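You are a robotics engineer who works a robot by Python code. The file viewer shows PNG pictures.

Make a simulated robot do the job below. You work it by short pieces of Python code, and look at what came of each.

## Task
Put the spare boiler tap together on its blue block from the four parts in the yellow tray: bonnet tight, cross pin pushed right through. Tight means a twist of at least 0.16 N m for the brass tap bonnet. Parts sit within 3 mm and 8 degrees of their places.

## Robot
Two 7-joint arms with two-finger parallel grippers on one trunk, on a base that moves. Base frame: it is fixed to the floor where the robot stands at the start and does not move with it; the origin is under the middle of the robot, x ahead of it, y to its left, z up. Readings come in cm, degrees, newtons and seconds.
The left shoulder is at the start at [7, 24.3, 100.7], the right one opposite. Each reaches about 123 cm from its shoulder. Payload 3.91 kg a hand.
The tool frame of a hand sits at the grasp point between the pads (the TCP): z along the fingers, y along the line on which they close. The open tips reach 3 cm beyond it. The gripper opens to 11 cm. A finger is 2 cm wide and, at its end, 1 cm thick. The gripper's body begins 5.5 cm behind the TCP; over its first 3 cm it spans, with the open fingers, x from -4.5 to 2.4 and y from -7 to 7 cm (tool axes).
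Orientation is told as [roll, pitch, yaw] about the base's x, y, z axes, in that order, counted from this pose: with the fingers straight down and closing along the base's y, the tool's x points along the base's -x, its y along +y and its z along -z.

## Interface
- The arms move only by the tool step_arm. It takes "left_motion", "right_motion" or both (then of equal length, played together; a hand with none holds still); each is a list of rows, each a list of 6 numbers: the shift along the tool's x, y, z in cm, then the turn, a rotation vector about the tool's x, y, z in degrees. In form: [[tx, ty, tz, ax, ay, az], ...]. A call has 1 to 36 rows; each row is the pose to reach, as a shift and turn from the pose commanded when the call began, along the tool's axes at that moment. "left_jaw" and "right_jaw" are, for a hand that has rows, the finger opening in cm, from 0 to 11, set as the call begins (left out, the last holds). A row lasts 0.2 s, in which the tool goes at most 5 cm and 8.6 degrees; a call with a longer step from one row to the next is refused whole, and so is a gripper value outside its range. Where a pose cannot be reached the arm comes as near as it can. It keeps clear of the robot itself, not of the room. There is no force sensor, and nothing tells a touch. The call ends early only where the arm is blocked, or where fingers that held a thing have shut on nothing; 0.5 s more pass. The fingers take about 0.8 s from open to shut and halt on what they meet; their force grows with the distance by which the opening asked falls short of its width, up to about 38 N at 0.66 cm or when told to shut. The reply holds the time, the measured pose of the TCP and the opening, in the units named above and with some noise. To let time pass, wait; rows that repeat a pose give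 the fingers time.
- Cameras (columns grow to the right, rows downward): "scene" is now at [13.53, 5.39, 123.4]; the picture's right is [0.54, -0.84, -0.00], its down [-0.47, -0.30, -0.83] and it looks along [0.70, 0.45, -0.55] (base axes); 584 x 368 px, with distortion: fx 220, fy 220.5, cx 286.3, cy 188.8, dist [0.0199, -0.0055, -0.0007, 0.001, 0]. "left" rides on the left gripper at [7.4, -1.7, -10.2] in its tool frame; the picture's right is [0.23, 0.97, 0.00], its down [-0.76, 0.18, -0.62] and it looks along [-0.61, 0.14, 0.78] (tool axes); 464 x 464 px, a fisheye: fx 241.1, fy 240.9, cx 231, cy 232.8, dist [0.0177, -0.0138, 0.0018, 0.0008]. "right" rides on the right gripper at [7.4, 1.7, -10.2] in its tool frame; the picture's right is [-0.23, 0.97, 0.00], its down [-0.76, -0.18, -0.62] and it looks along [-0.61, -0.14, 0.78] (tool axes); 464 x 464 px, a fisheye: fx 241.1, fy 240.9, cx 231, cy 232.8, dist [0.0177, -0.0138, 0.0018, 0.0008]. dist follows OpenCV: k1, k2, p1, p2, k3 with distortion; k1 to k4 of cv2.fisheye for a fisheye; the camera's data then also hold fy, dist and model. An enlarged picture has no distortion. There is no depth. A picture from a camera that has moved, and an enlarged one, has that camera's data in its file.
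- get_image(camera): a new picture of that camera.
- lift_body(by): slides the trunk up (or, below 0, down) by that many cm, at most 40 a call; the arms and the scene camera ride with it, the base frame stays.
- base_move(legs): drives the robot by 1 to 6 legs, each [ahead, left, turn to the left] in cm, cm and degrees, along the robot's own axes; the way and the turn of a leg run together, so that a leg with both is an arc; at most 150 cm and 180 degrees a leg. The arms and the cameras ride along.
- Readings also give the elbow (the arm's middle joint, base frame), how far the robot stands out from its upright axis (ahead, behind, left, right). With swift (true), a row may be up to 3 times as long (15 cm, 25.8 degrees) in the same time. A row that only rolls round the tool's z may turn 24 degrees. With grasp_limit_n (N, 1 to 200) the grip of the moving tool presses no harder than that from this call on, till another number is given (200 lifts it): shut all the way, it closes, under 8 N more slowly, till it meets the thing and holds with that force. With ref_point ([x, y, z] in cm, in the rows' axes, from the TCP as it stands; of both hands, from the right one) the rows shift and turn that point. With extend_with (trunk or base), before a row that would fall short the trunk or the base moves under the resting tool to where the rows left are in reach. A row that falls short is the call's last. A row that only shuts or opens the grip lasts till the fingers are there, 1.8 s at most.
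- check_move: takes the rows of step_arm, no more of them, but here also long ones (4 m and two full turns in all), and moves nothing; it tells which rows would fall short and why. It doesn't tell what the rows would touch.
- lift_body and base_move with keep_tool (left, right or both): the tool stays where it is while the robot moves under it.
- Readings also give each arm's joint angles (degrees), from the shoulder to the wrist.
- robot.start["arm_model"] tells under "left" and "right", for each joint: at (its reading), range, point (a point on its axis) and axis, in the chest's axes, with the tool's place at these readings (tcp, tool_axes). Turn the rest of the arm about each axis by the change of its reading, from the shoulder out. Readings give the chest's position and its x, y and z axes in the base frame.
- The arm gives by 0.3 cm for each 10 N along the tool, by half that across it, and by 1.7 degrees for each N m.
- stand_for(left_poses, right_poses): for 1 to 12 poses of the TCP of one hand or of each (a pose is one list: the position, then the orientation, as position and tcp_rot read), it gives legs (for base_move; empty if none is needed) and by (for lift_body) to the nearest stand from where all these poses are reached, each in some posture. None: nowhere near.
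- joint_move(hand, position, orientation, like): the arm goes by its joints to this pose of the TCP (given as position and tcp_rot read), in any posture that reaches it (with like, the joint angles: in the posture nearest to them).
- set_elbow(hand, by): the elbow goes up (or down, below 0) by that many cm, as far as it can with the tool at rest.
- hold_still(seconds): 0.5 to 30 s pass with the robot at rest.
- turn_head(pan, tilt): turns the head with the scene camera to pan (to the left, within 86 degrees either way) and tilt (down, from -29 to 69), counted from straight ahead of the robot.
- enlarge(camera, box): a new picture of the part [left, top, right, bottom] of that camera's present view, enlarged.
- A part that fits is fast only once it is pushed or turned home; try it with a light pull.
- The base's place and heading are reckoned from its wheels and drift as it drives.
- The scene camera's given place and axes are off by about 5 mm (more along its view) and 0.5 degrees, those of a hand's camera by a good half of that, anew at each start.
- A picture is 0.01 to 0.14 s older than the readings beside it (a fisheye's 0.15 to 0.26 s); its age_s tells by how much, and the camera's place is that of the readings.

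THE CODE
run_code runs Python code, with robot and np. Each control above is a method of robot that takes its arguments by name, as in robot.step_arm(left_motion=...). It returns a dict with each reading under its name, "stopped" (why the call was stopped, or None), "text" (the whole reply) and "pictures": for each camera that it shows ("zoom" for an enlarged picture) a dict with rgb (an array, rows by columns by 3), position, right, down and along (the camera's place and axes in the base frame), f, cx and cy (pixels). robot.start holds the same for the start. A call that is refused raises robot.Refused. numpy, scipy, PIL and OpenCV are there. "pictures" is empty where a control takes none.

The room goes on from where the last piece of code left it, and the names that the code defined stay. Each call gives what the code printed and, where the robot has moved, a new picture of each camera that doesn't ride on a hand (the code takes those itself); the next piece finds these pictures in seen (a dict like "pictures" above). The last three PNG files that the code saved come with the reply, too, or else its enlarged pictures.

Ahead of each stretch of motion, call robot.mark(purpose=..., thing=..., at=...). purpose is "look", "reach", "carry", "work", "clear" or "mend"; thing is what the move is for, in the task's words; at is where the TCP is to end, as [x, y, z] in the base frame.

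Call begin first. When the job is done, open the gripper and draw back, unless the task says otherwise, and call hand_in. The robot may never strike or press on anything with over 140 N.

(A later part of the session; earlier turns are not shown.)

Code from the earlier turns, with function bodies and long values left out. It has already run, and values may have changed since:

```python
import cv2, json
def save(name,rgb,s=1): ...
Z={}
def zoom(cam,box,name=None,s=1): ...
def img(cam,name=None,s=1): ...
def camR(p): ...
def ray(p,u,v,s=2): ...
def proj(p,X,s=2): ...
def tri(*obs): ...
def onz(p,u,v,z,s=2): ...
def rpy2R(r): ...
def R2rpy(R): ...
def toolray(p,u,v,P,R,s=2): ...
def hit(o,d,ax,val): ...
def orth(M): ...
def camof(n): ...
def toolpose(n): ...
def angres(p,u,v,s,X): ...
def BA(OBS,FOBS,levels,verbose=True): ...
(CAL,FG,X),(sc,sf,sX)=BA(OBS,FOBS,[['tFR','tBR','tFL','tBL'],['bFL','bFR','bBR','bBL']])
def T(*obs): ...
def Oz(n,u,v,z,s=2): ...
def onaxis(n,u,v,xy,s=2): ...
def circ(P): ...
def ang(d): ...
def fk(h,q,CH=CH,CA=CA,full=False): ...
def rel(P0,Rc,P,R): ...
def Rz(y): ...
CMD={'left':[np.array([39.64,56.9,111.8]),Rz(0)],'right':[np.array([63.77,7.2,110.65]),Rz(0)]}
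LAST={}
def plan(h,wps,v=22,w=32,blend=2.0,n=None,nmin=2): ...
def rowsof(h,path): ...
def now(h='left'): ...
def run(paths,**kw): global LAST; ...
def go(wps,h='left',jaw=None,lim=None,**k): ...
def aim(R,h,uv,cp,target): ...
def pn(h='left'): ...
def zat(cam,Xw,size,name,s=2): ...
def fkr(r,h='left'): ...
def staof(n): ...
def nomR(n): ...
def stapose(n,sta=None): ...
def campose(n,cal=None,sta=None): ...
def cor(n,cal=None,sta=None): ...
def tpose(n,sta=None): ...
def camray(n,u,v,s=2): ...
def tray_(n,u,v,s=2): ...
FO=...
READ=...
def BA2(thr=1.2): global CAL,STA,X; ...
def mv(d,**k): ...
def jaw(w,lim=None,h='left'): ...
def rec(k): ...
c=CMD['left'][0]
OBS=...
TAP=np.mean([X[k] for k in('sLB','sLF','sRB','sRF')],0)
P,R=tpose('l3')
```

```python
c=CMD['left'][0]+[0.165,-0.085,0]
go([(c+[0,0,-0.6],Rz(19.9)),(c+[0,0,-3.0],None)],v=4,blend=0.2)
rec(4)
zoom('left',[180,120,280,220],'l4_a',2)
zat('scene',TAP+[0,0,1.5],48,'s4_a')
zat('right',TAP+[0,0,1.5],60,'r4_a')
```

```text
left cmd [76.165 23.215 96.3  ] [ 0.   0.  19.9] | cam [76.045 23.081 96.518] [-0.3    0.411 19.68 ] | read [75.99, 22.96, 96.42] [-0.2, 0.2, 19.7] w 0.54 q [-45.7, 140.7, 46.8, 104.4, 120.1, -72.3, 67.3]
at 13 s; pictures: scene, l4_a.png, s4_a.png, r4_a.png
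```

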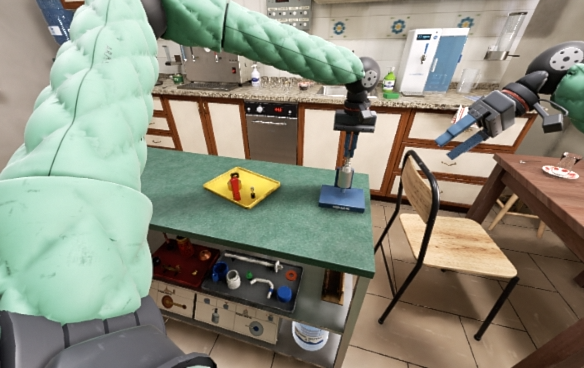

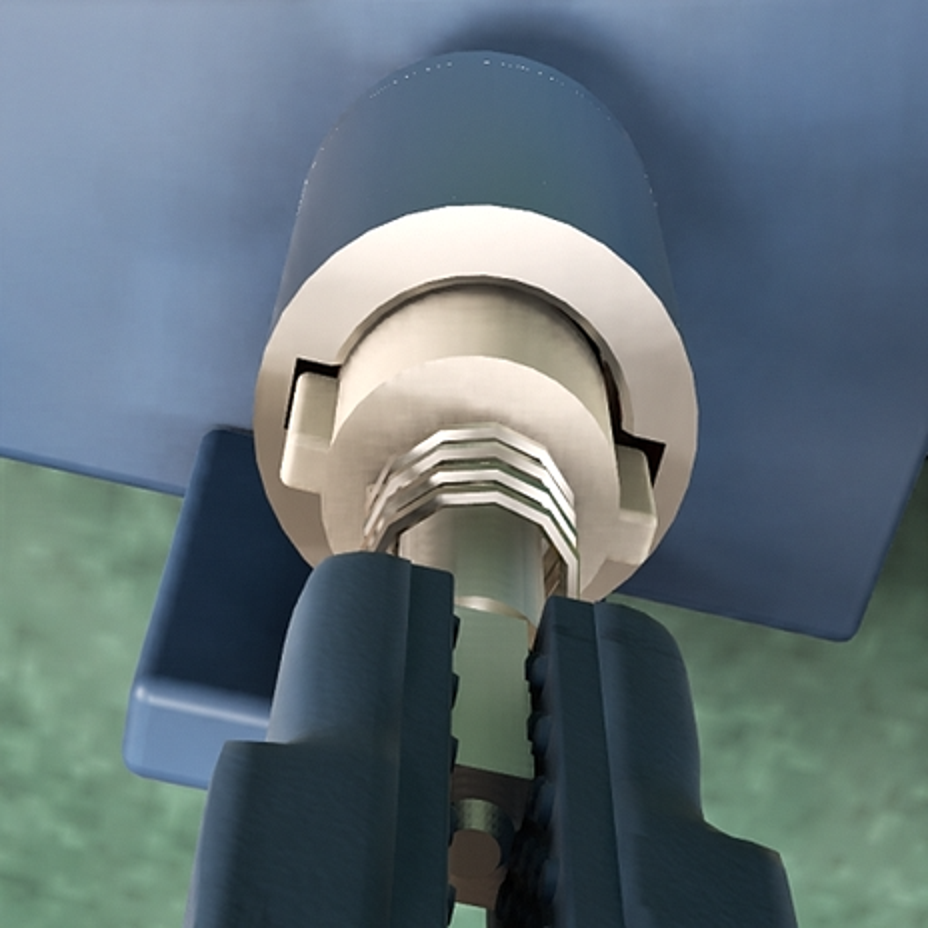

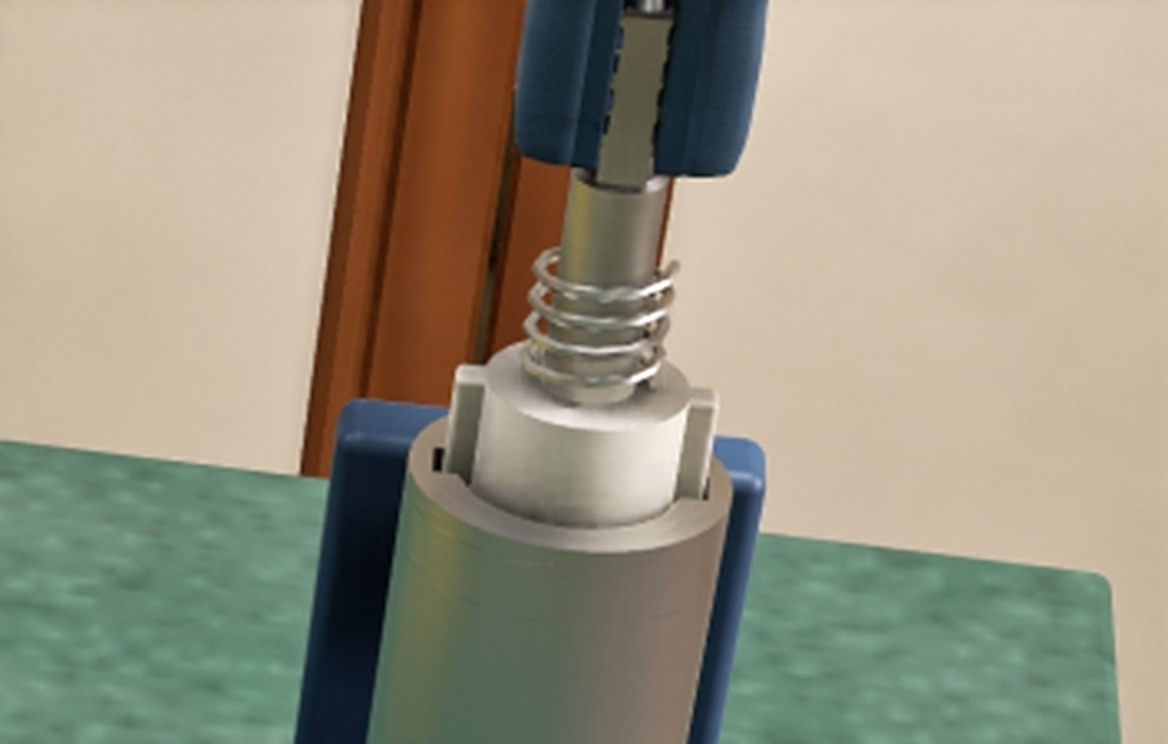

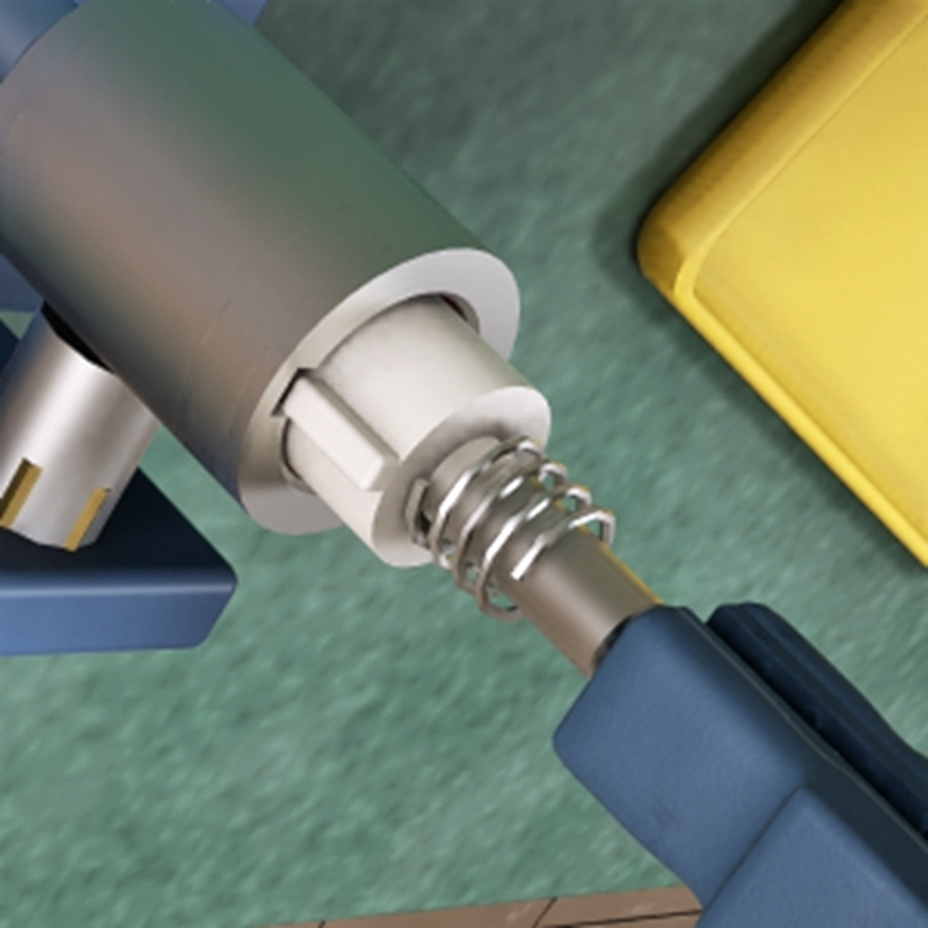

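```python
def gray(n): return cv2.cvtColor(np.asarray(Z[n]['rgb']).astype(np.uint8),cv2.COLOR_RGB2GRAY).astype(np.float32)
def ortho(n,C,ex,ey,w,h,res=0.01):
    "resample picture n on plane C+a*ex+b*ey"
    a,b=np.meshgrid(np.arange(-w/2,w/2,res),np.arange(-h/2,h/2,res))
    Pw=np.array(C)+a[...,None]*np.array(ex)+b[...,None]*np.array(ey)
    uv=proj(cor(n),Pw.reshape(-1,3),1).reshape(a.shape+(2,)).astype(np.float32)
    return cv2.remap(np.asarray(Z[n]['rgb']).astype(np.uint8),uv[...,0],uv[...,1],cv2.INTER_CUBIC)
def side(n,zc,w=7,h=9,res=0.01,C=None):
    C=TAP if C is None else C
    d=C-cor(n)['position'];d[2]=0;d/=np.linalg.norm(d)
    im=ortho(n,[C[0],C[1],zc],[d[1],-d[0],0],[0,0,-1],w,h,res).copy()
    for z in np.arange(np.ceil(zc-h/2),zc+h/2):
        y=int(round((zc+h/2-z)/res)); cv2.line(im,(0,y),(25,y),(255,255,0),1); cv2.putText(im,'%d'%z,(28,y+4),0,.45,(255,255,0),1)
    x=im.shape[1]//2
    for y in range(0,im.shape[0],20): cv2.line(im,(x,y),(x,y+4),(0,255,255),1)
    return im
mv([-0.02,0.05,-3.3],v=3)
rec(5)
zoom('left',[180,135,280,235],'l5_a',2)
zat('scene',TAP+[0,0,1.5],48,'s5_a')
zat('right',TAP+[0,0,1.5],60,'r5_a')
save('cmp.png',np.hstack([side('r4_a',90.5),side('r5_a',90.5)]))
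```

```text
left cmd [76.145 23.265 93.   ] [ 0.   0.  19.9] | cam [75.91  23.045 93.117] [-0.495  0.376 19.718] | read [75.89, 23.03, 93.19] [-0.2, 0.2, 19.7] w 0.54 q [-47.3, 140.8, 45.6, 105.5, 118.4, -69.5, 68.1]
at 14 s; pictures: scene, s5_a.png, r5_a.png, cmp.png
```

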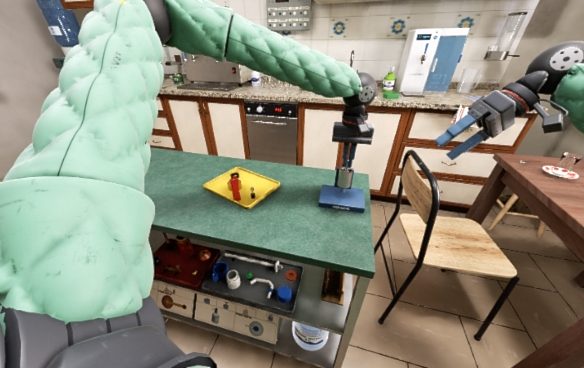

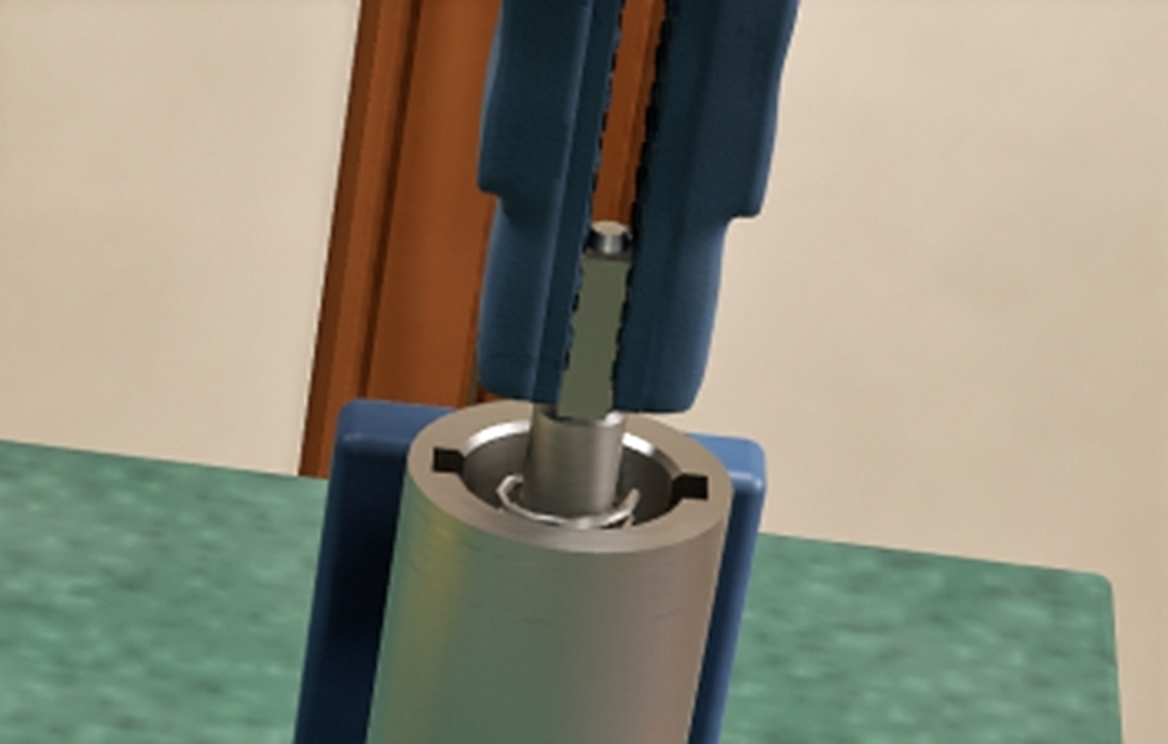

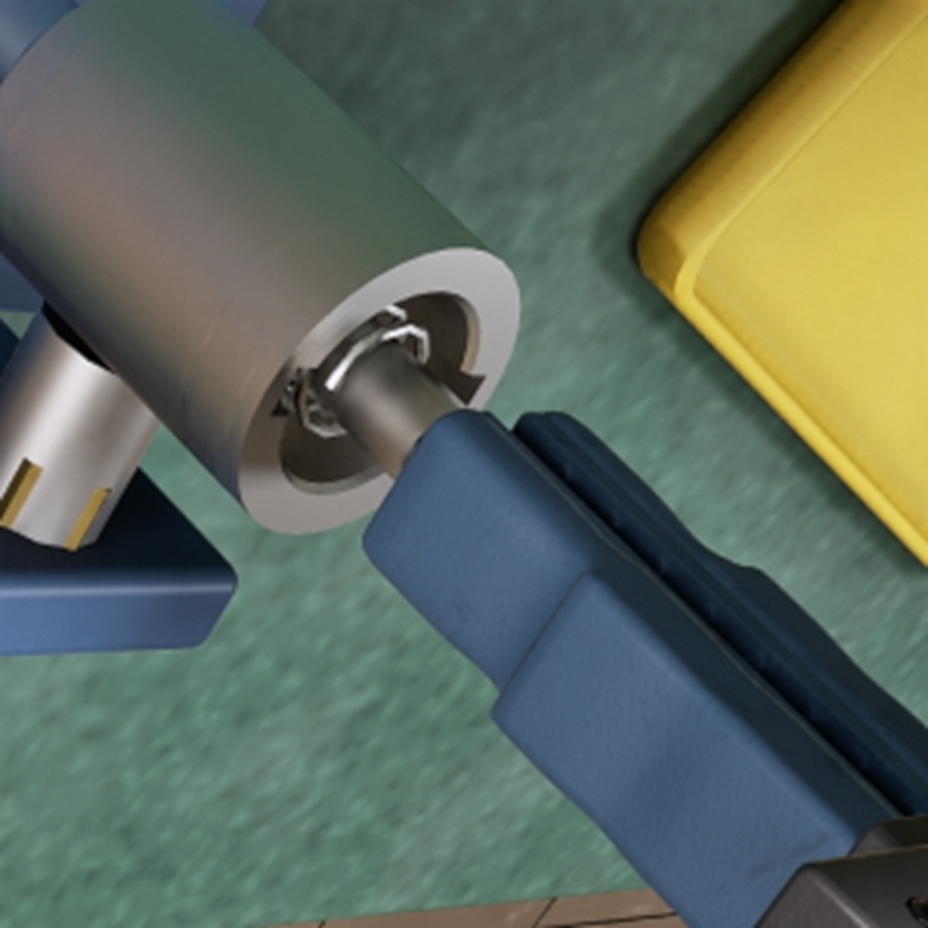

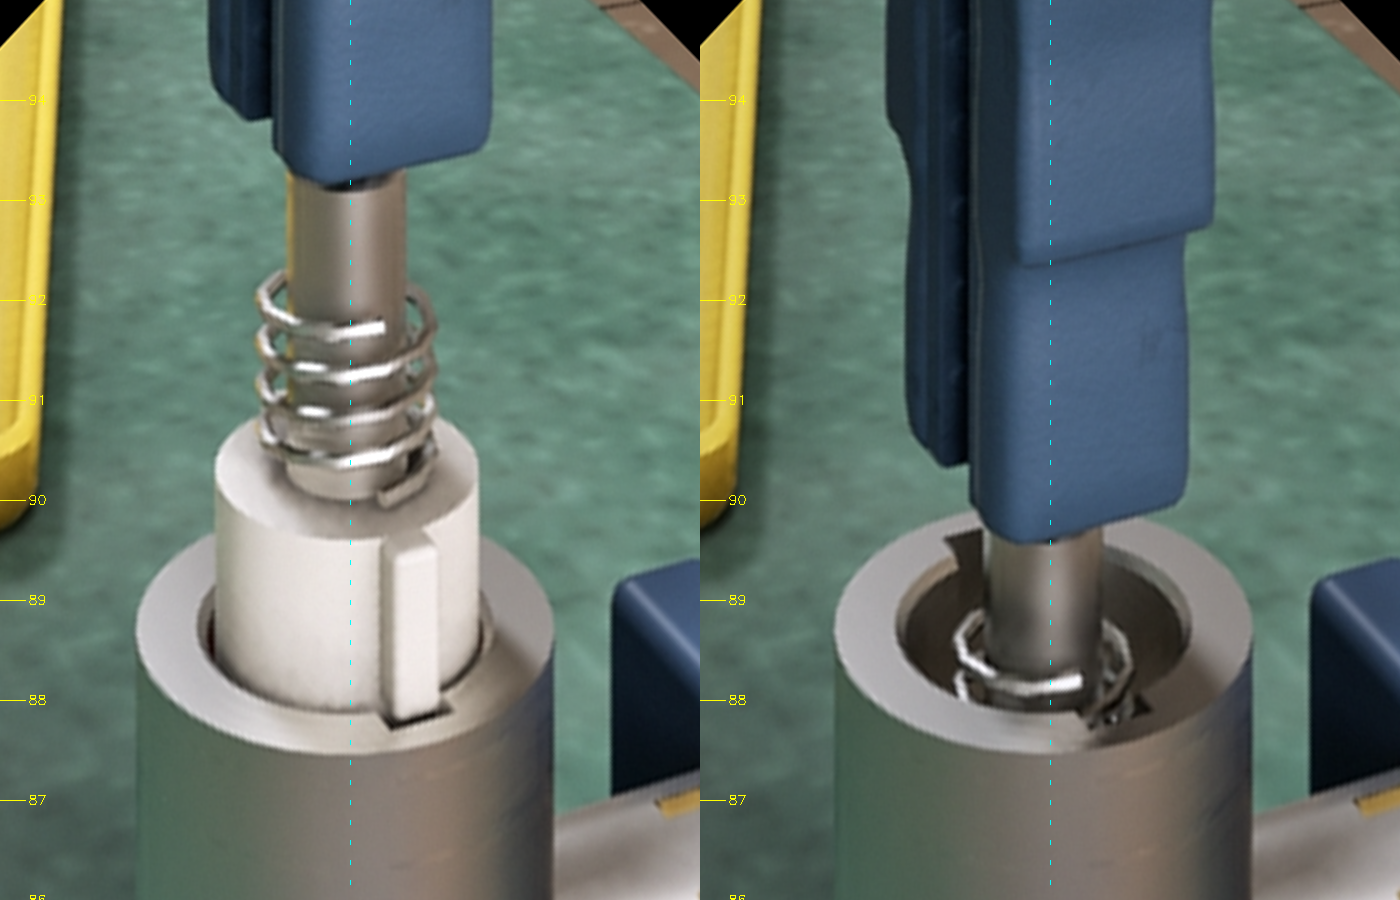

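```python
robot.mark(purpose='work',thing='tap stem with seat cup',at=[75.9,23.05,92.7])
mv([0,0,-0.6],v=1.5)
rec(6)
zoom('left',[180,135,280,235],'l6_a',2)
zat('scene',TAP+[0,0,1.5],48,'s6_a')
zat('right',TAP+[0,0,1.5],60,'r6_a')
save('cmp.png',np.hstack([side('r5_a',90.5),side('r6_a',90.5)]))
save('cmp2.png',np.hstack([side('s5_a',90.5),side('s6_a',90.5)]))
save('cmp3.png',np.hstack([Z['l5_a']['rgb'],Z['l6_a']['rgb']]),1.5)
```

```text
left cmd [76.145 23.265 92.4  ] [ 0.   0.  19.9] | cam [75.96  22.944 93.087] [-0.23   0.206 19.752] | read [75.89, 23.0, 93.17] [-0.1, 0.1, 19.7] w 0.54 q [-47.4, 140.9, 45.5, 105.4, 118.4, -69.5, 68.1]
at 15 s; pictures: scene, cmp.png, cmp2.png, cmp3.png
```

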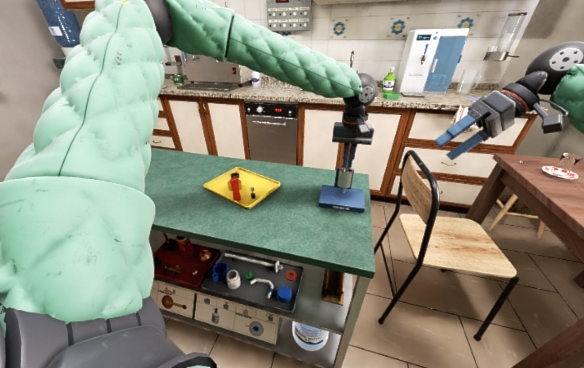

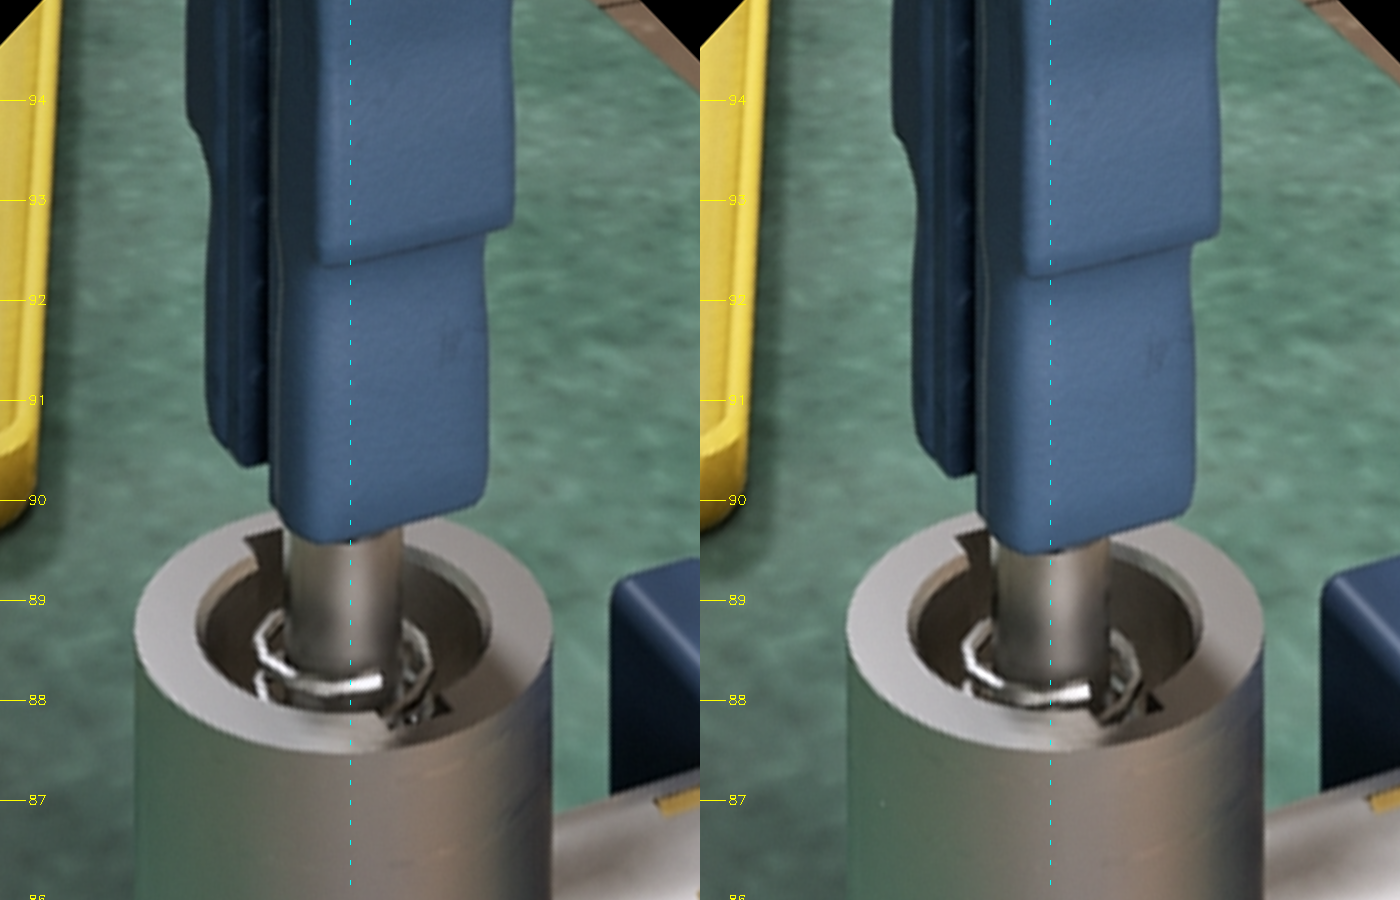

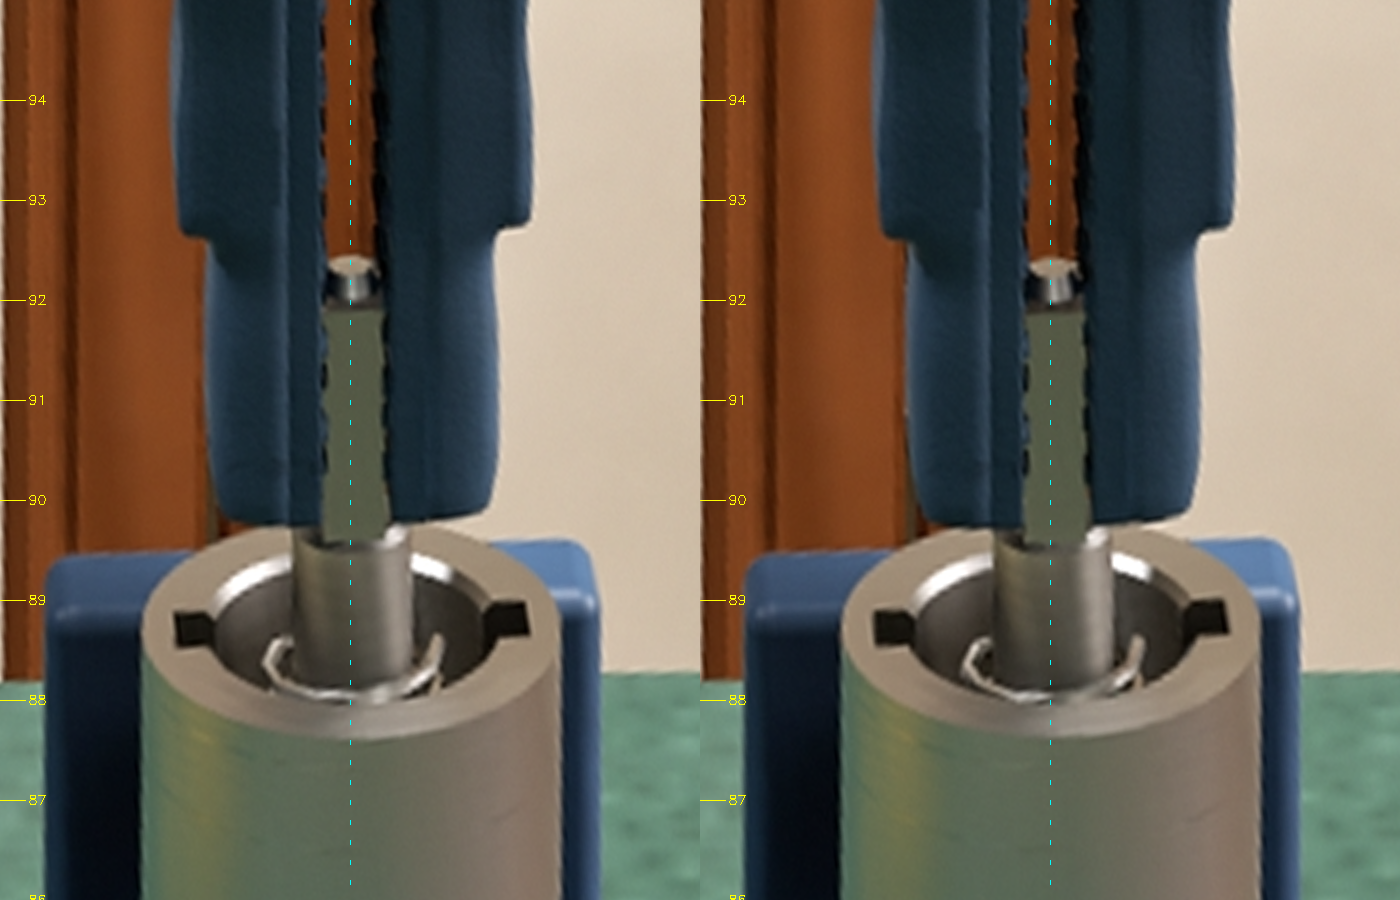

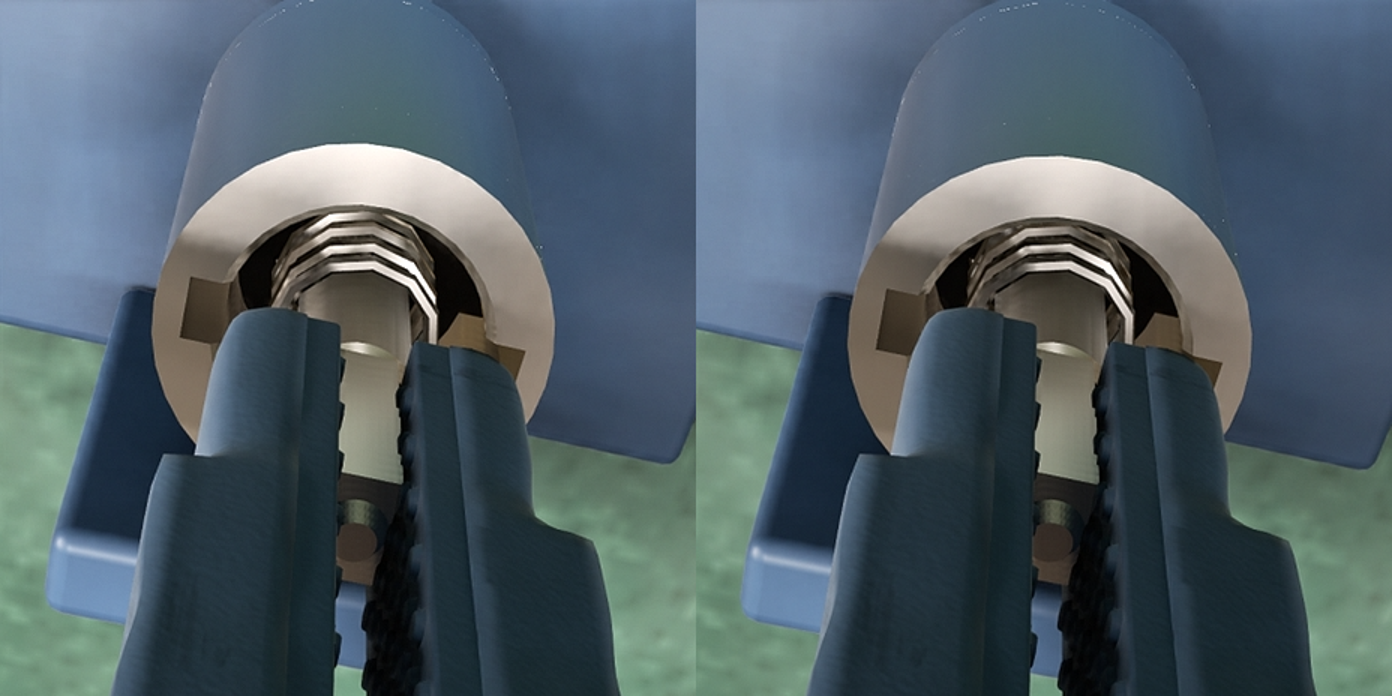

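```python
print(T(('s_body',800,187),('r1_blk',497,816)),T(('s_body',426,148),('r1_blk',680,815)))
EF=np.array([np.cos(np.radians(19.6)),np.sin(np.radians(19.6)),0]); EL=np.array([-EF[1],EF[0],0]); EZ=np.array([0,0,1.])
B=np.array([EF,EL,EZ])
for q in (T(('s_body',800,187),('r1_blk',497,816))[0],T(('s_body',426,148),('r1_blk',680,815))[0]): print(B@(q-TAP))
print(LAST['text'])
# bonnet top plate thickness from the hole wall seen in l_handle
for z in (78.2,78.0,77.8,77.6): print(z,np.linalg.norm((Oz('l_handle',817,801,z)-X['bon'])[:2]))
for y in (-135,-100,60,110,125):
    rows=[rel(*CMD['left'],CMD['left'][0],Rz(19.9+(y-19.9)*k/4)) for k in range(1,5)]
    print(y,robot.check_move(left_motion=rows)['text'])
```

```text
(array([81.408, 21.948, 86.383]), [0.04, 0.04]) (array([79.491, 27.424, 86.389]), [0.01, 0.01])
[ 4.801 -2.872 -2.38 ]
[ 4.833  2.929 -2.375]
time_s: 15.1
left_position: [75.89, 23.0, 93.17]
left_tcp_rot: [-0.1, 0.1, 19.7]
left_width: 0.54
left_joint angles: [-47.4, 140.9, 45.5, 105.4, 118.4, -69.5, 68.1]
left_elbow: [40.78, 55.85, 128.33]
right_position: [75.38, -1.28, 103.48]
right_tcp_rot: [33.2, -21.1, 54.6]
right_width: 11.0
right_joint angles: [80.0, 29.6, -55.3, 95.3, -66.8, 94.4, -170.7]
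right_elbow: [55.29, -48.22, 94.19]
left joints allow a turn about the tool's z of: [240.0, -100.0]
trunk travel left (down, up): [-45.2, 48.8]
robot x, y, heading: [-0.01, 0.1, 0.0]
stands out: [86.9, 27.0, 66.3, 58.1]
chest position: [0.91, 0.03, 100.67]
chest axes: [[1.0, 0.0, -0.0092], [-0.0001, 1.0, -0.0006], [0.0092, 0.0006, 1.0]]
head pan, tilt: [32.5, 33.1]
78.2 0.5212561820201557
78.0 0.6595269428068922
77.8 0.7978300545654449
77.6 0.936151179208418
-135 every row is in reach
-100 every row is in reach
60 every row is in reach
110 every row is in reach
125 every row is in reach
at 15 s; pictures: scene
```

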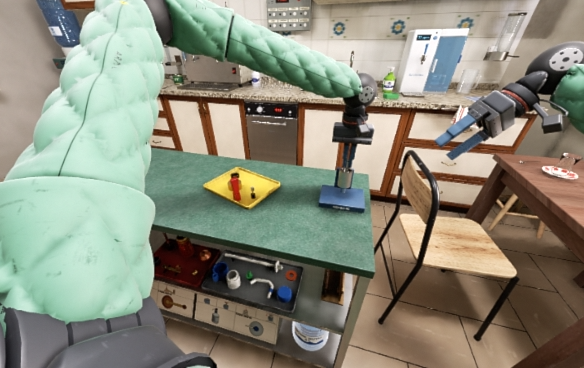

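```python
robot.mark(purpose='clear',thing='tap stem with seat cup',at=[75.9,23.05,93.2])
mv([0,0,0.55],jaw=7.5,n=3)
robot.mark(purpose='reach',thing='brass tap bonnet',at=[61.76,60.72,79.9])
c=CMD['left'][0]
OFFT=np.array([0.08,0.26,-0.2])
b=np.array([61.764,60.716,0])+OFFT
go([(c+[0,0,6],None),(b+[0,0,96],Rz(62)),(b+[0,0,84],None)],v=22,blend=2.2)
rec(7)
img('left','l7',2)
zoom('left',[160,110,300,250],'l7_a',2)
zat('right',TAP+[0,0,1.5],60,'r7_a')
```

```text
left cmd [76.145 23.265 92.95 ] [ 0.   0.  19.9] | cam [76.133 23.151 93.244] [-0.03   0.348 19.771] | read [75.98, 23.19, 93.06] [0.1, 0.2, 19.8] w 7.56 q [-47.6, 140.7, 46.1, 105.3, 118.2, -70.2, 68.2]
left cmd [61.844 60.976 83.8  ] [ 0.  0. 62.] | cam [61.687 60.815 84.027] [-0.029  0.251 62.13 ] | read [61.75, 60.66, 83.94] [0.1, 0.1, 62.2] w 7.56 q [-24.3, 98.6, 21.8, 111.2, 96.1, -84.4, 86.4]
at 20 s; pictures: scene, l7.png, l7_a.png, r7_a.png
```

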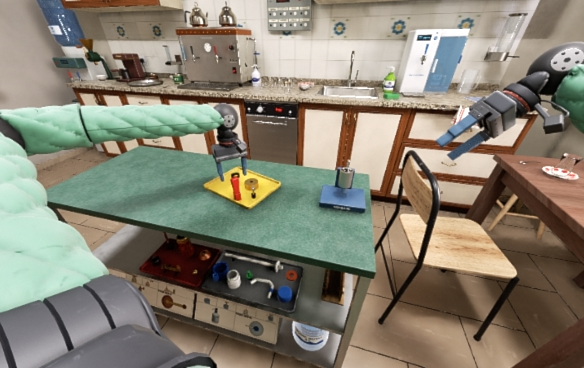

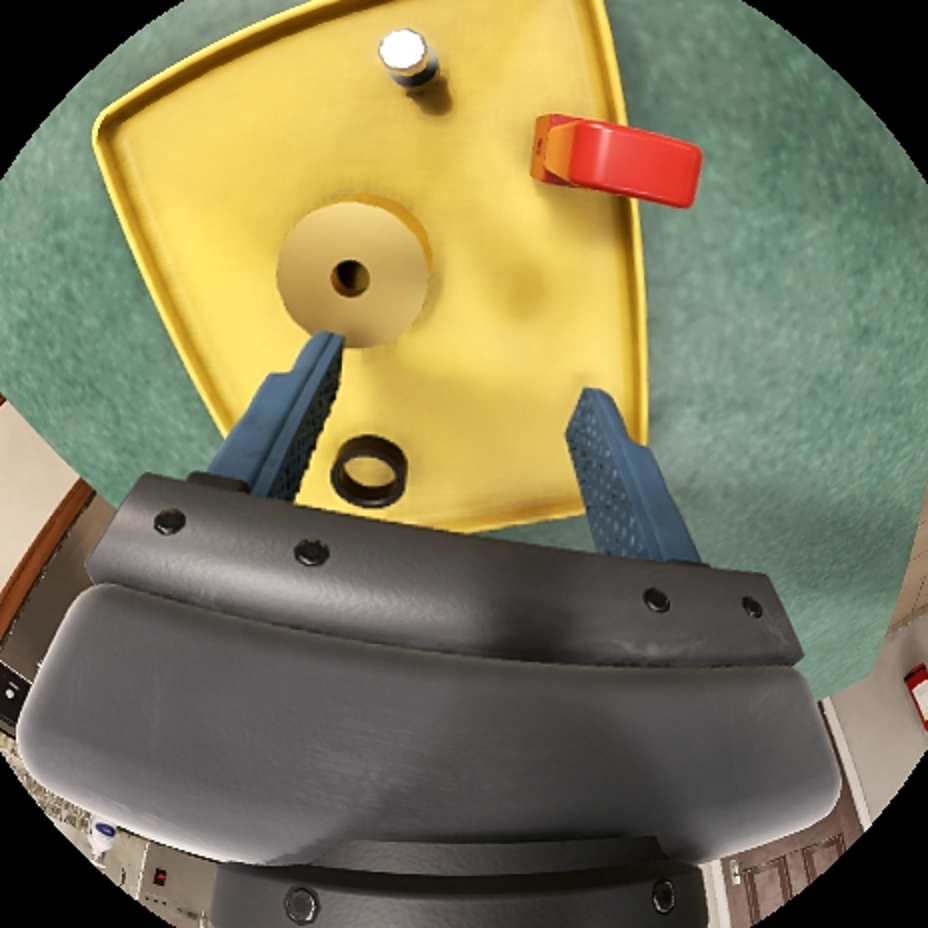

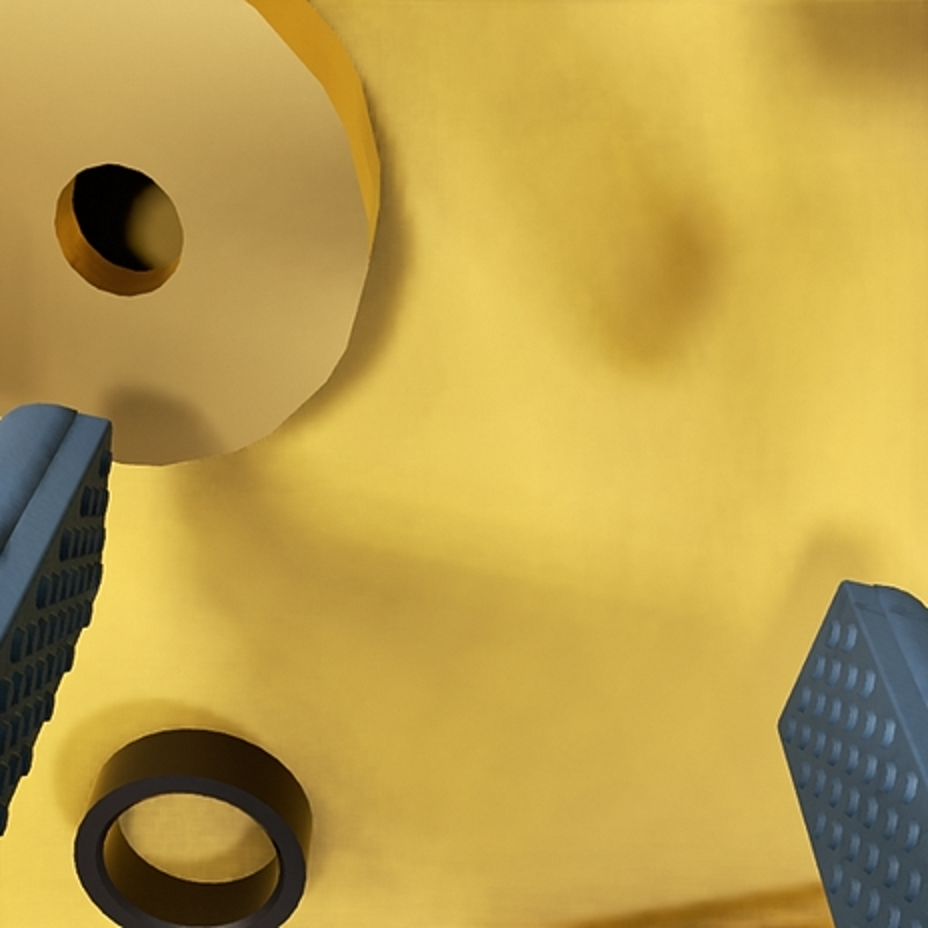

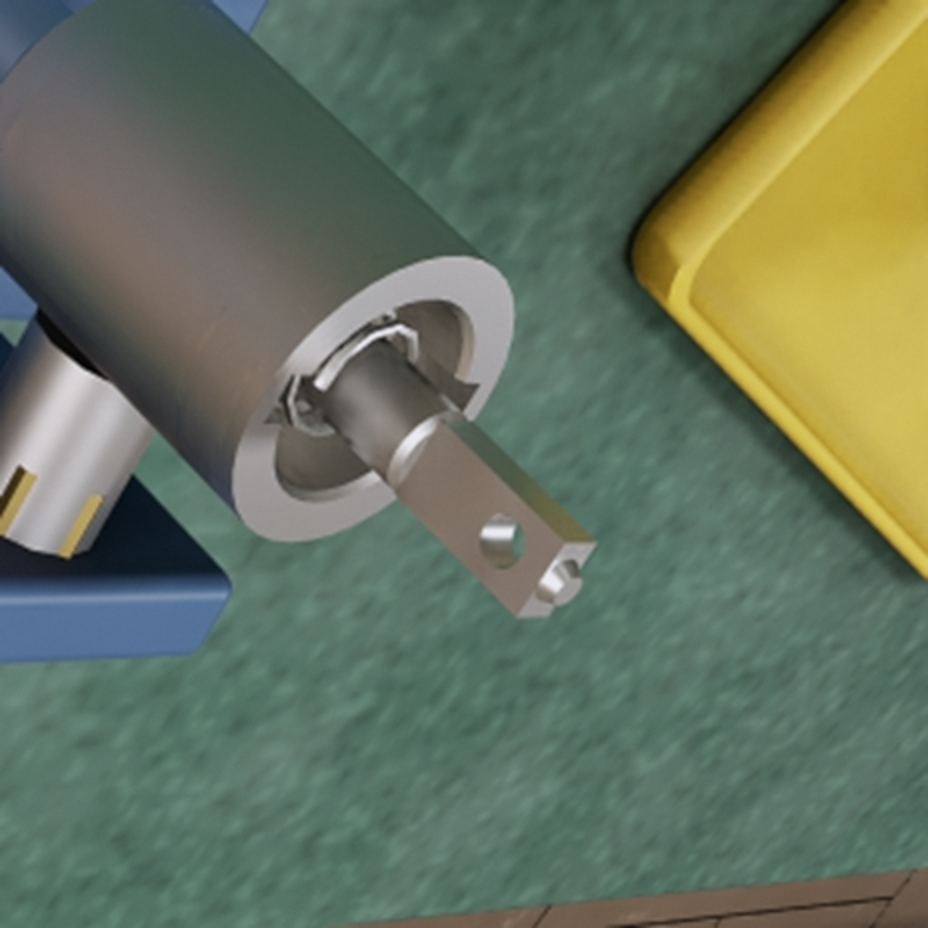

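```python
zoom('left',[125,87,229,191],'l7_b',2)
zoom('left',[180,5,360,125],'l7_c',2)
zoom('scene',[215,160,285,205],'s7_a',2)
for k in('pin','hc2','hb3','hc3'): print(k,proj(cor('l7_c'),X[k]),proj(cor('s7_a'),X[k]))
print(Oz('l7_a',119,230,78.835))
```

```text
pin [[104.926 367.635]] [[627.767 452.447]]
hc2 [[378.155 588.36 ]] [[442.115 656.077]]
hb3 [[453.51  745.463]] [[314.363 641.104]]
hc3 [[487.87  760.954]] [[298.069 535.396]]
[64.496 56.963 78.835]
at 20 s; pictures: l7_b.png, l7_c.png, s7_a.png
```

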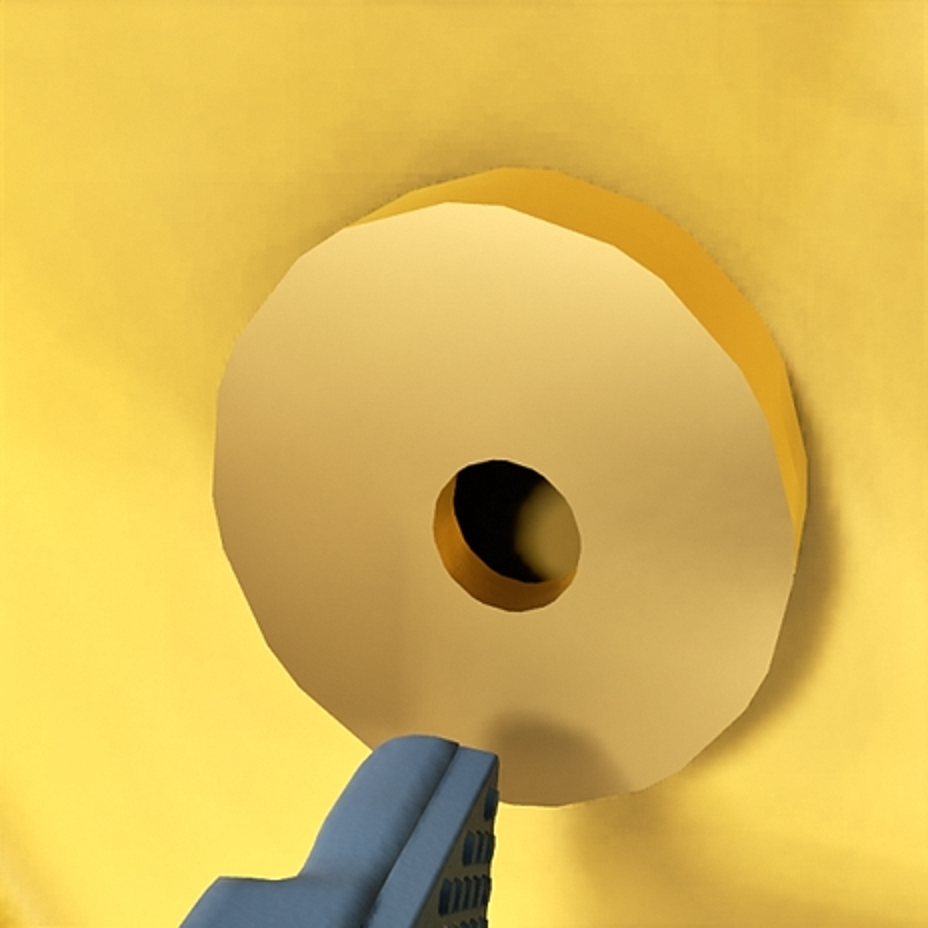

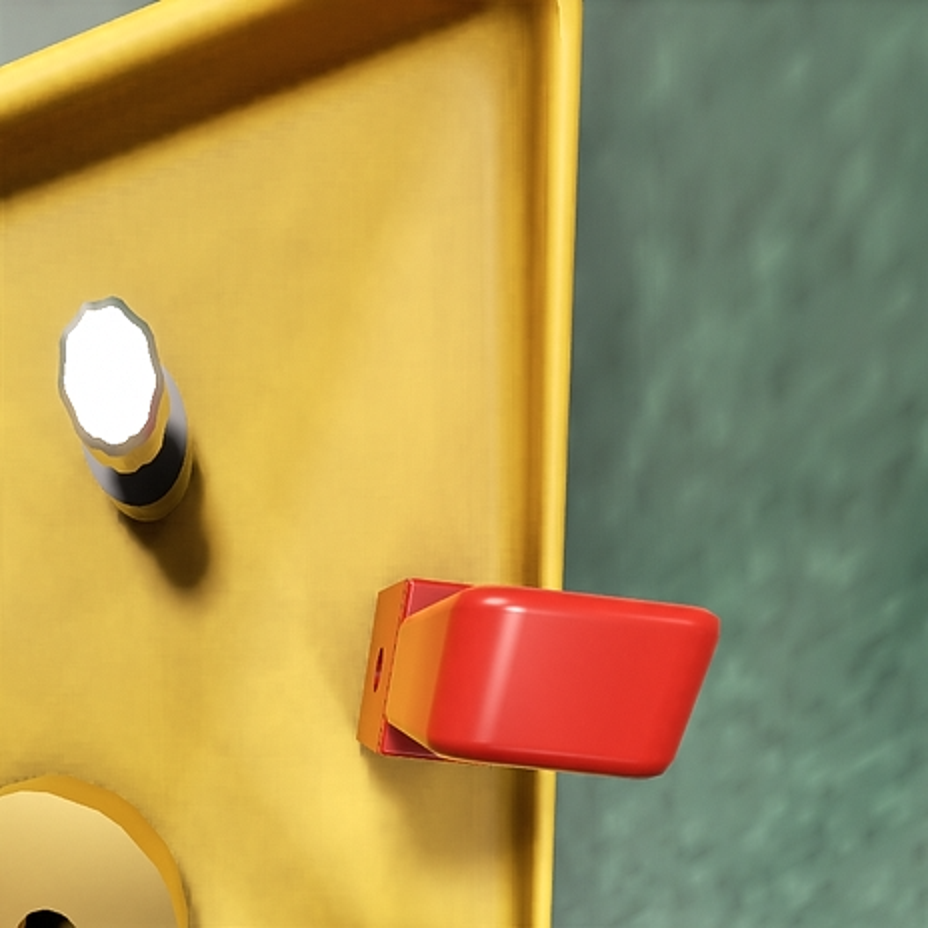

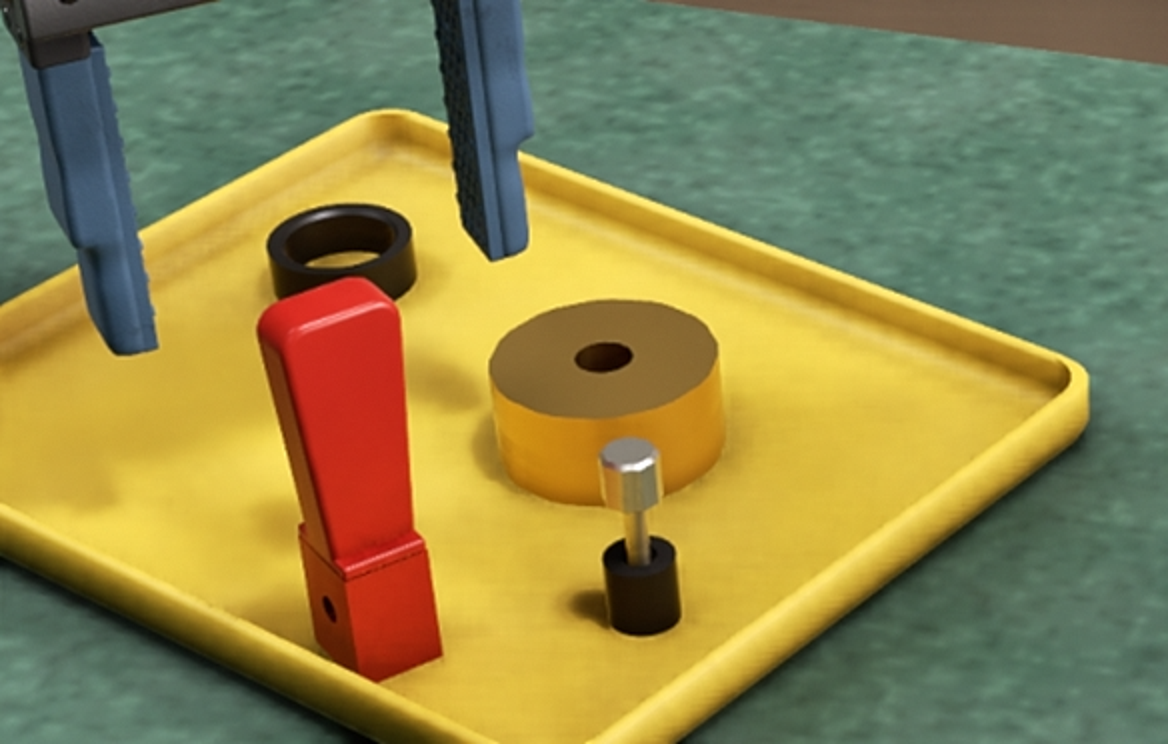

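```python
OBS+=[('pin','l7_c',109,376),('pin','s7_a',628,453),('hc2','l7_c',379,592),('hc2','s7_a',442,657),('hhole','s7_a',329,609),('bon2','l7_b',507,537),('bon2','s7_a',603,357),
('ring','l7_a',191,859),('ring','s7_a',339,236)]
FO+=[('l7',(.98,-3.84,3.01),'l7_a',112,421),('l7',(.98,3.84,3.01),'l7_a',843,579),('l7',(-.98,3.84,3.01),'l7_a',777,727)]
BA2()
TAP=np.mean([X[k] for k in('sLB','sLF','sRB','sRF')],0)
P,R=tpose('l7');print(P,R2rpy(R),X['bon2'],X['hc2'],TAP,CAL)
vs=[(449,202),(504,206),(614,245),(664,279),(742,372),(767,421),(793,524),(794,573),(769,671),(746,708),(680,773),(639,791),(555,806),(298,685),(267,645),(224,547),(213,495),(218,391),(234,344),(297,259),(344,228)]
for u,v in vs:
    d=Oz('l7_b',u,v,X['bon2'][2])-X['bon2']; print(ang(d),round(np.linalg.norm(d),3),end=' | ')
print(circ([Oz('l7_b',u,v,X['bon2'][2]) for u,v in vs]))
```

```text
('tFR', 's_tab') [-0.001  1.369]
('tFR', 'r1') [1.098 1.35 ]
('tFL', 'r1') [ 1.241 -0.007]
('st0', 'l_stem') [ 1.219 -0.097]
('pin', 'l7_c') [4.397 1.229]
('pin', 's7_a') [ 5.642 -2.058]
('hc2', 'l7_c') [1.992 1.527]
('hc2', 's7_a') [ 3.886 -1.366]
('hhole', 's7_a') [ 2.518 -1.52 ]
('bon2', 'l7_b') [-5.616 -1.906]
('bon2', 's7_a') [-18.301   4.118]
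('ring', 'l7_a') [2.009 1.593]
('ring', 's7_a') [5.859 1.083]
r0 (-0.98, 5.56, 3.01) r_f2 [ 0.348 -1.208]
cost 310.45088327403136 191
[61.816 60.731 84.274] [-0.044  0.108 61.982] [65.027 57.038 78.032] [57.051 53.329 76.212] [75.911 23.029 88.668] {'left': array([ 0.033,  0.194,  0.013,  0.087, -0.258, -0.198]), 'right': array([ 0.198,  0.073, -0.435,  0.125, -0.11 , -0.226]), 'scene': array([-0.358,  0.315, -0.531, -0.356, -0.581, -0.474])}
-105.28 2.764 | -115.14 2.778 | -135.13 2.823 | -145.1 2.848 | -165.13 2.865 | -174.42 2.876 | 166.73 2.898 | 157.56 2.91 | 137.28 2.921 | 128.03 2.91 | 107.54 2.925 | 97.62 2.894 | 78.67 2.853 | 18.45 2.759 | 8.7 2.755 | -11.96 2.714 | -22.2 2.711 | -42.61 2.709 | -52.47 2.709 | -73.71 2.724 | -84.78 2.735 | (array([64.948, 57.109,  2.813]), np.float64(0.02151157173292173))
at 20 s; pictures: none, as the robot has not moved
```

```python
OBS=[o for o in OBS if o[0]!='bon2']
BA2()
TAP=np.mean([X[k] for k in('sLB','sLF','sRB','sRF')],0)
zb=X['bon'][2]
print(Oz('l7_a',119,230,zb),Oz('l7_b',507,537,zb),Oz('s7_a',603,357,zb),[Z[n]['age_s'] for n in('l7_a','l7_b','s7_a')])
zoom('left',[125,87,229,191],'l7_d',1)
zoom('scene',[215,160,285,205],'s7_b',1)
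print(Z['l7_d']['position'],Z['l7_b']['position'])
```

```text
('tFR', 'r1') [0.985 1.414]
r0 (-0.98, 5.56, 3.01) r_f2 [ 0.279 -1.457]
cost 27.402726207489277 190
[64.526 56.918 78.804] [64.532 56.925 78.804] [65.555 55.702 78.804] [0.173, 0.173, 0.035]
[59.72 53.49 94.3 ] [59.72 53.49 94.3 ]
at 20 s; pictures: l7_d.png, s7_b.png
```

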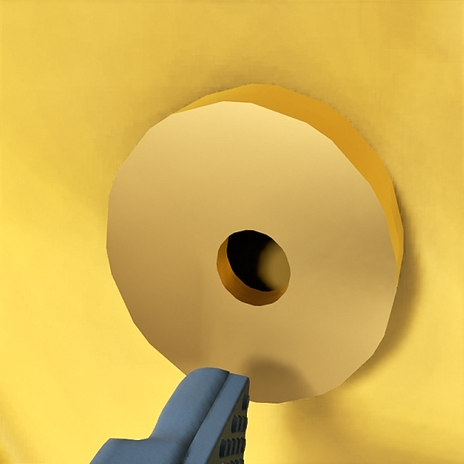

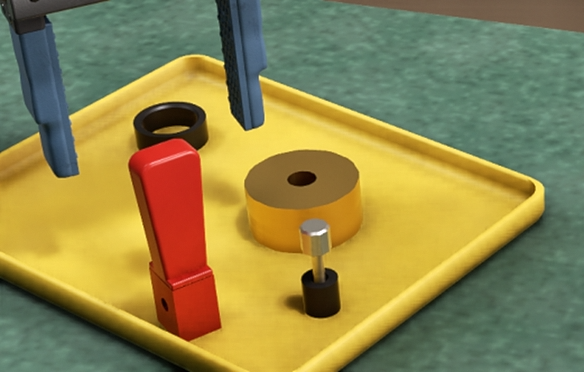

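```python
LAST=robot.hold_still(seconds=0.6)
rec(8)
zat('left',[65.6,55.7,78.8],110,'l8_b')
zoom('scene',[215,160,285,205],'s8_a',2)
```

```text
at 21 s; pictures: scene, l8_b.png, s8_a.png
```

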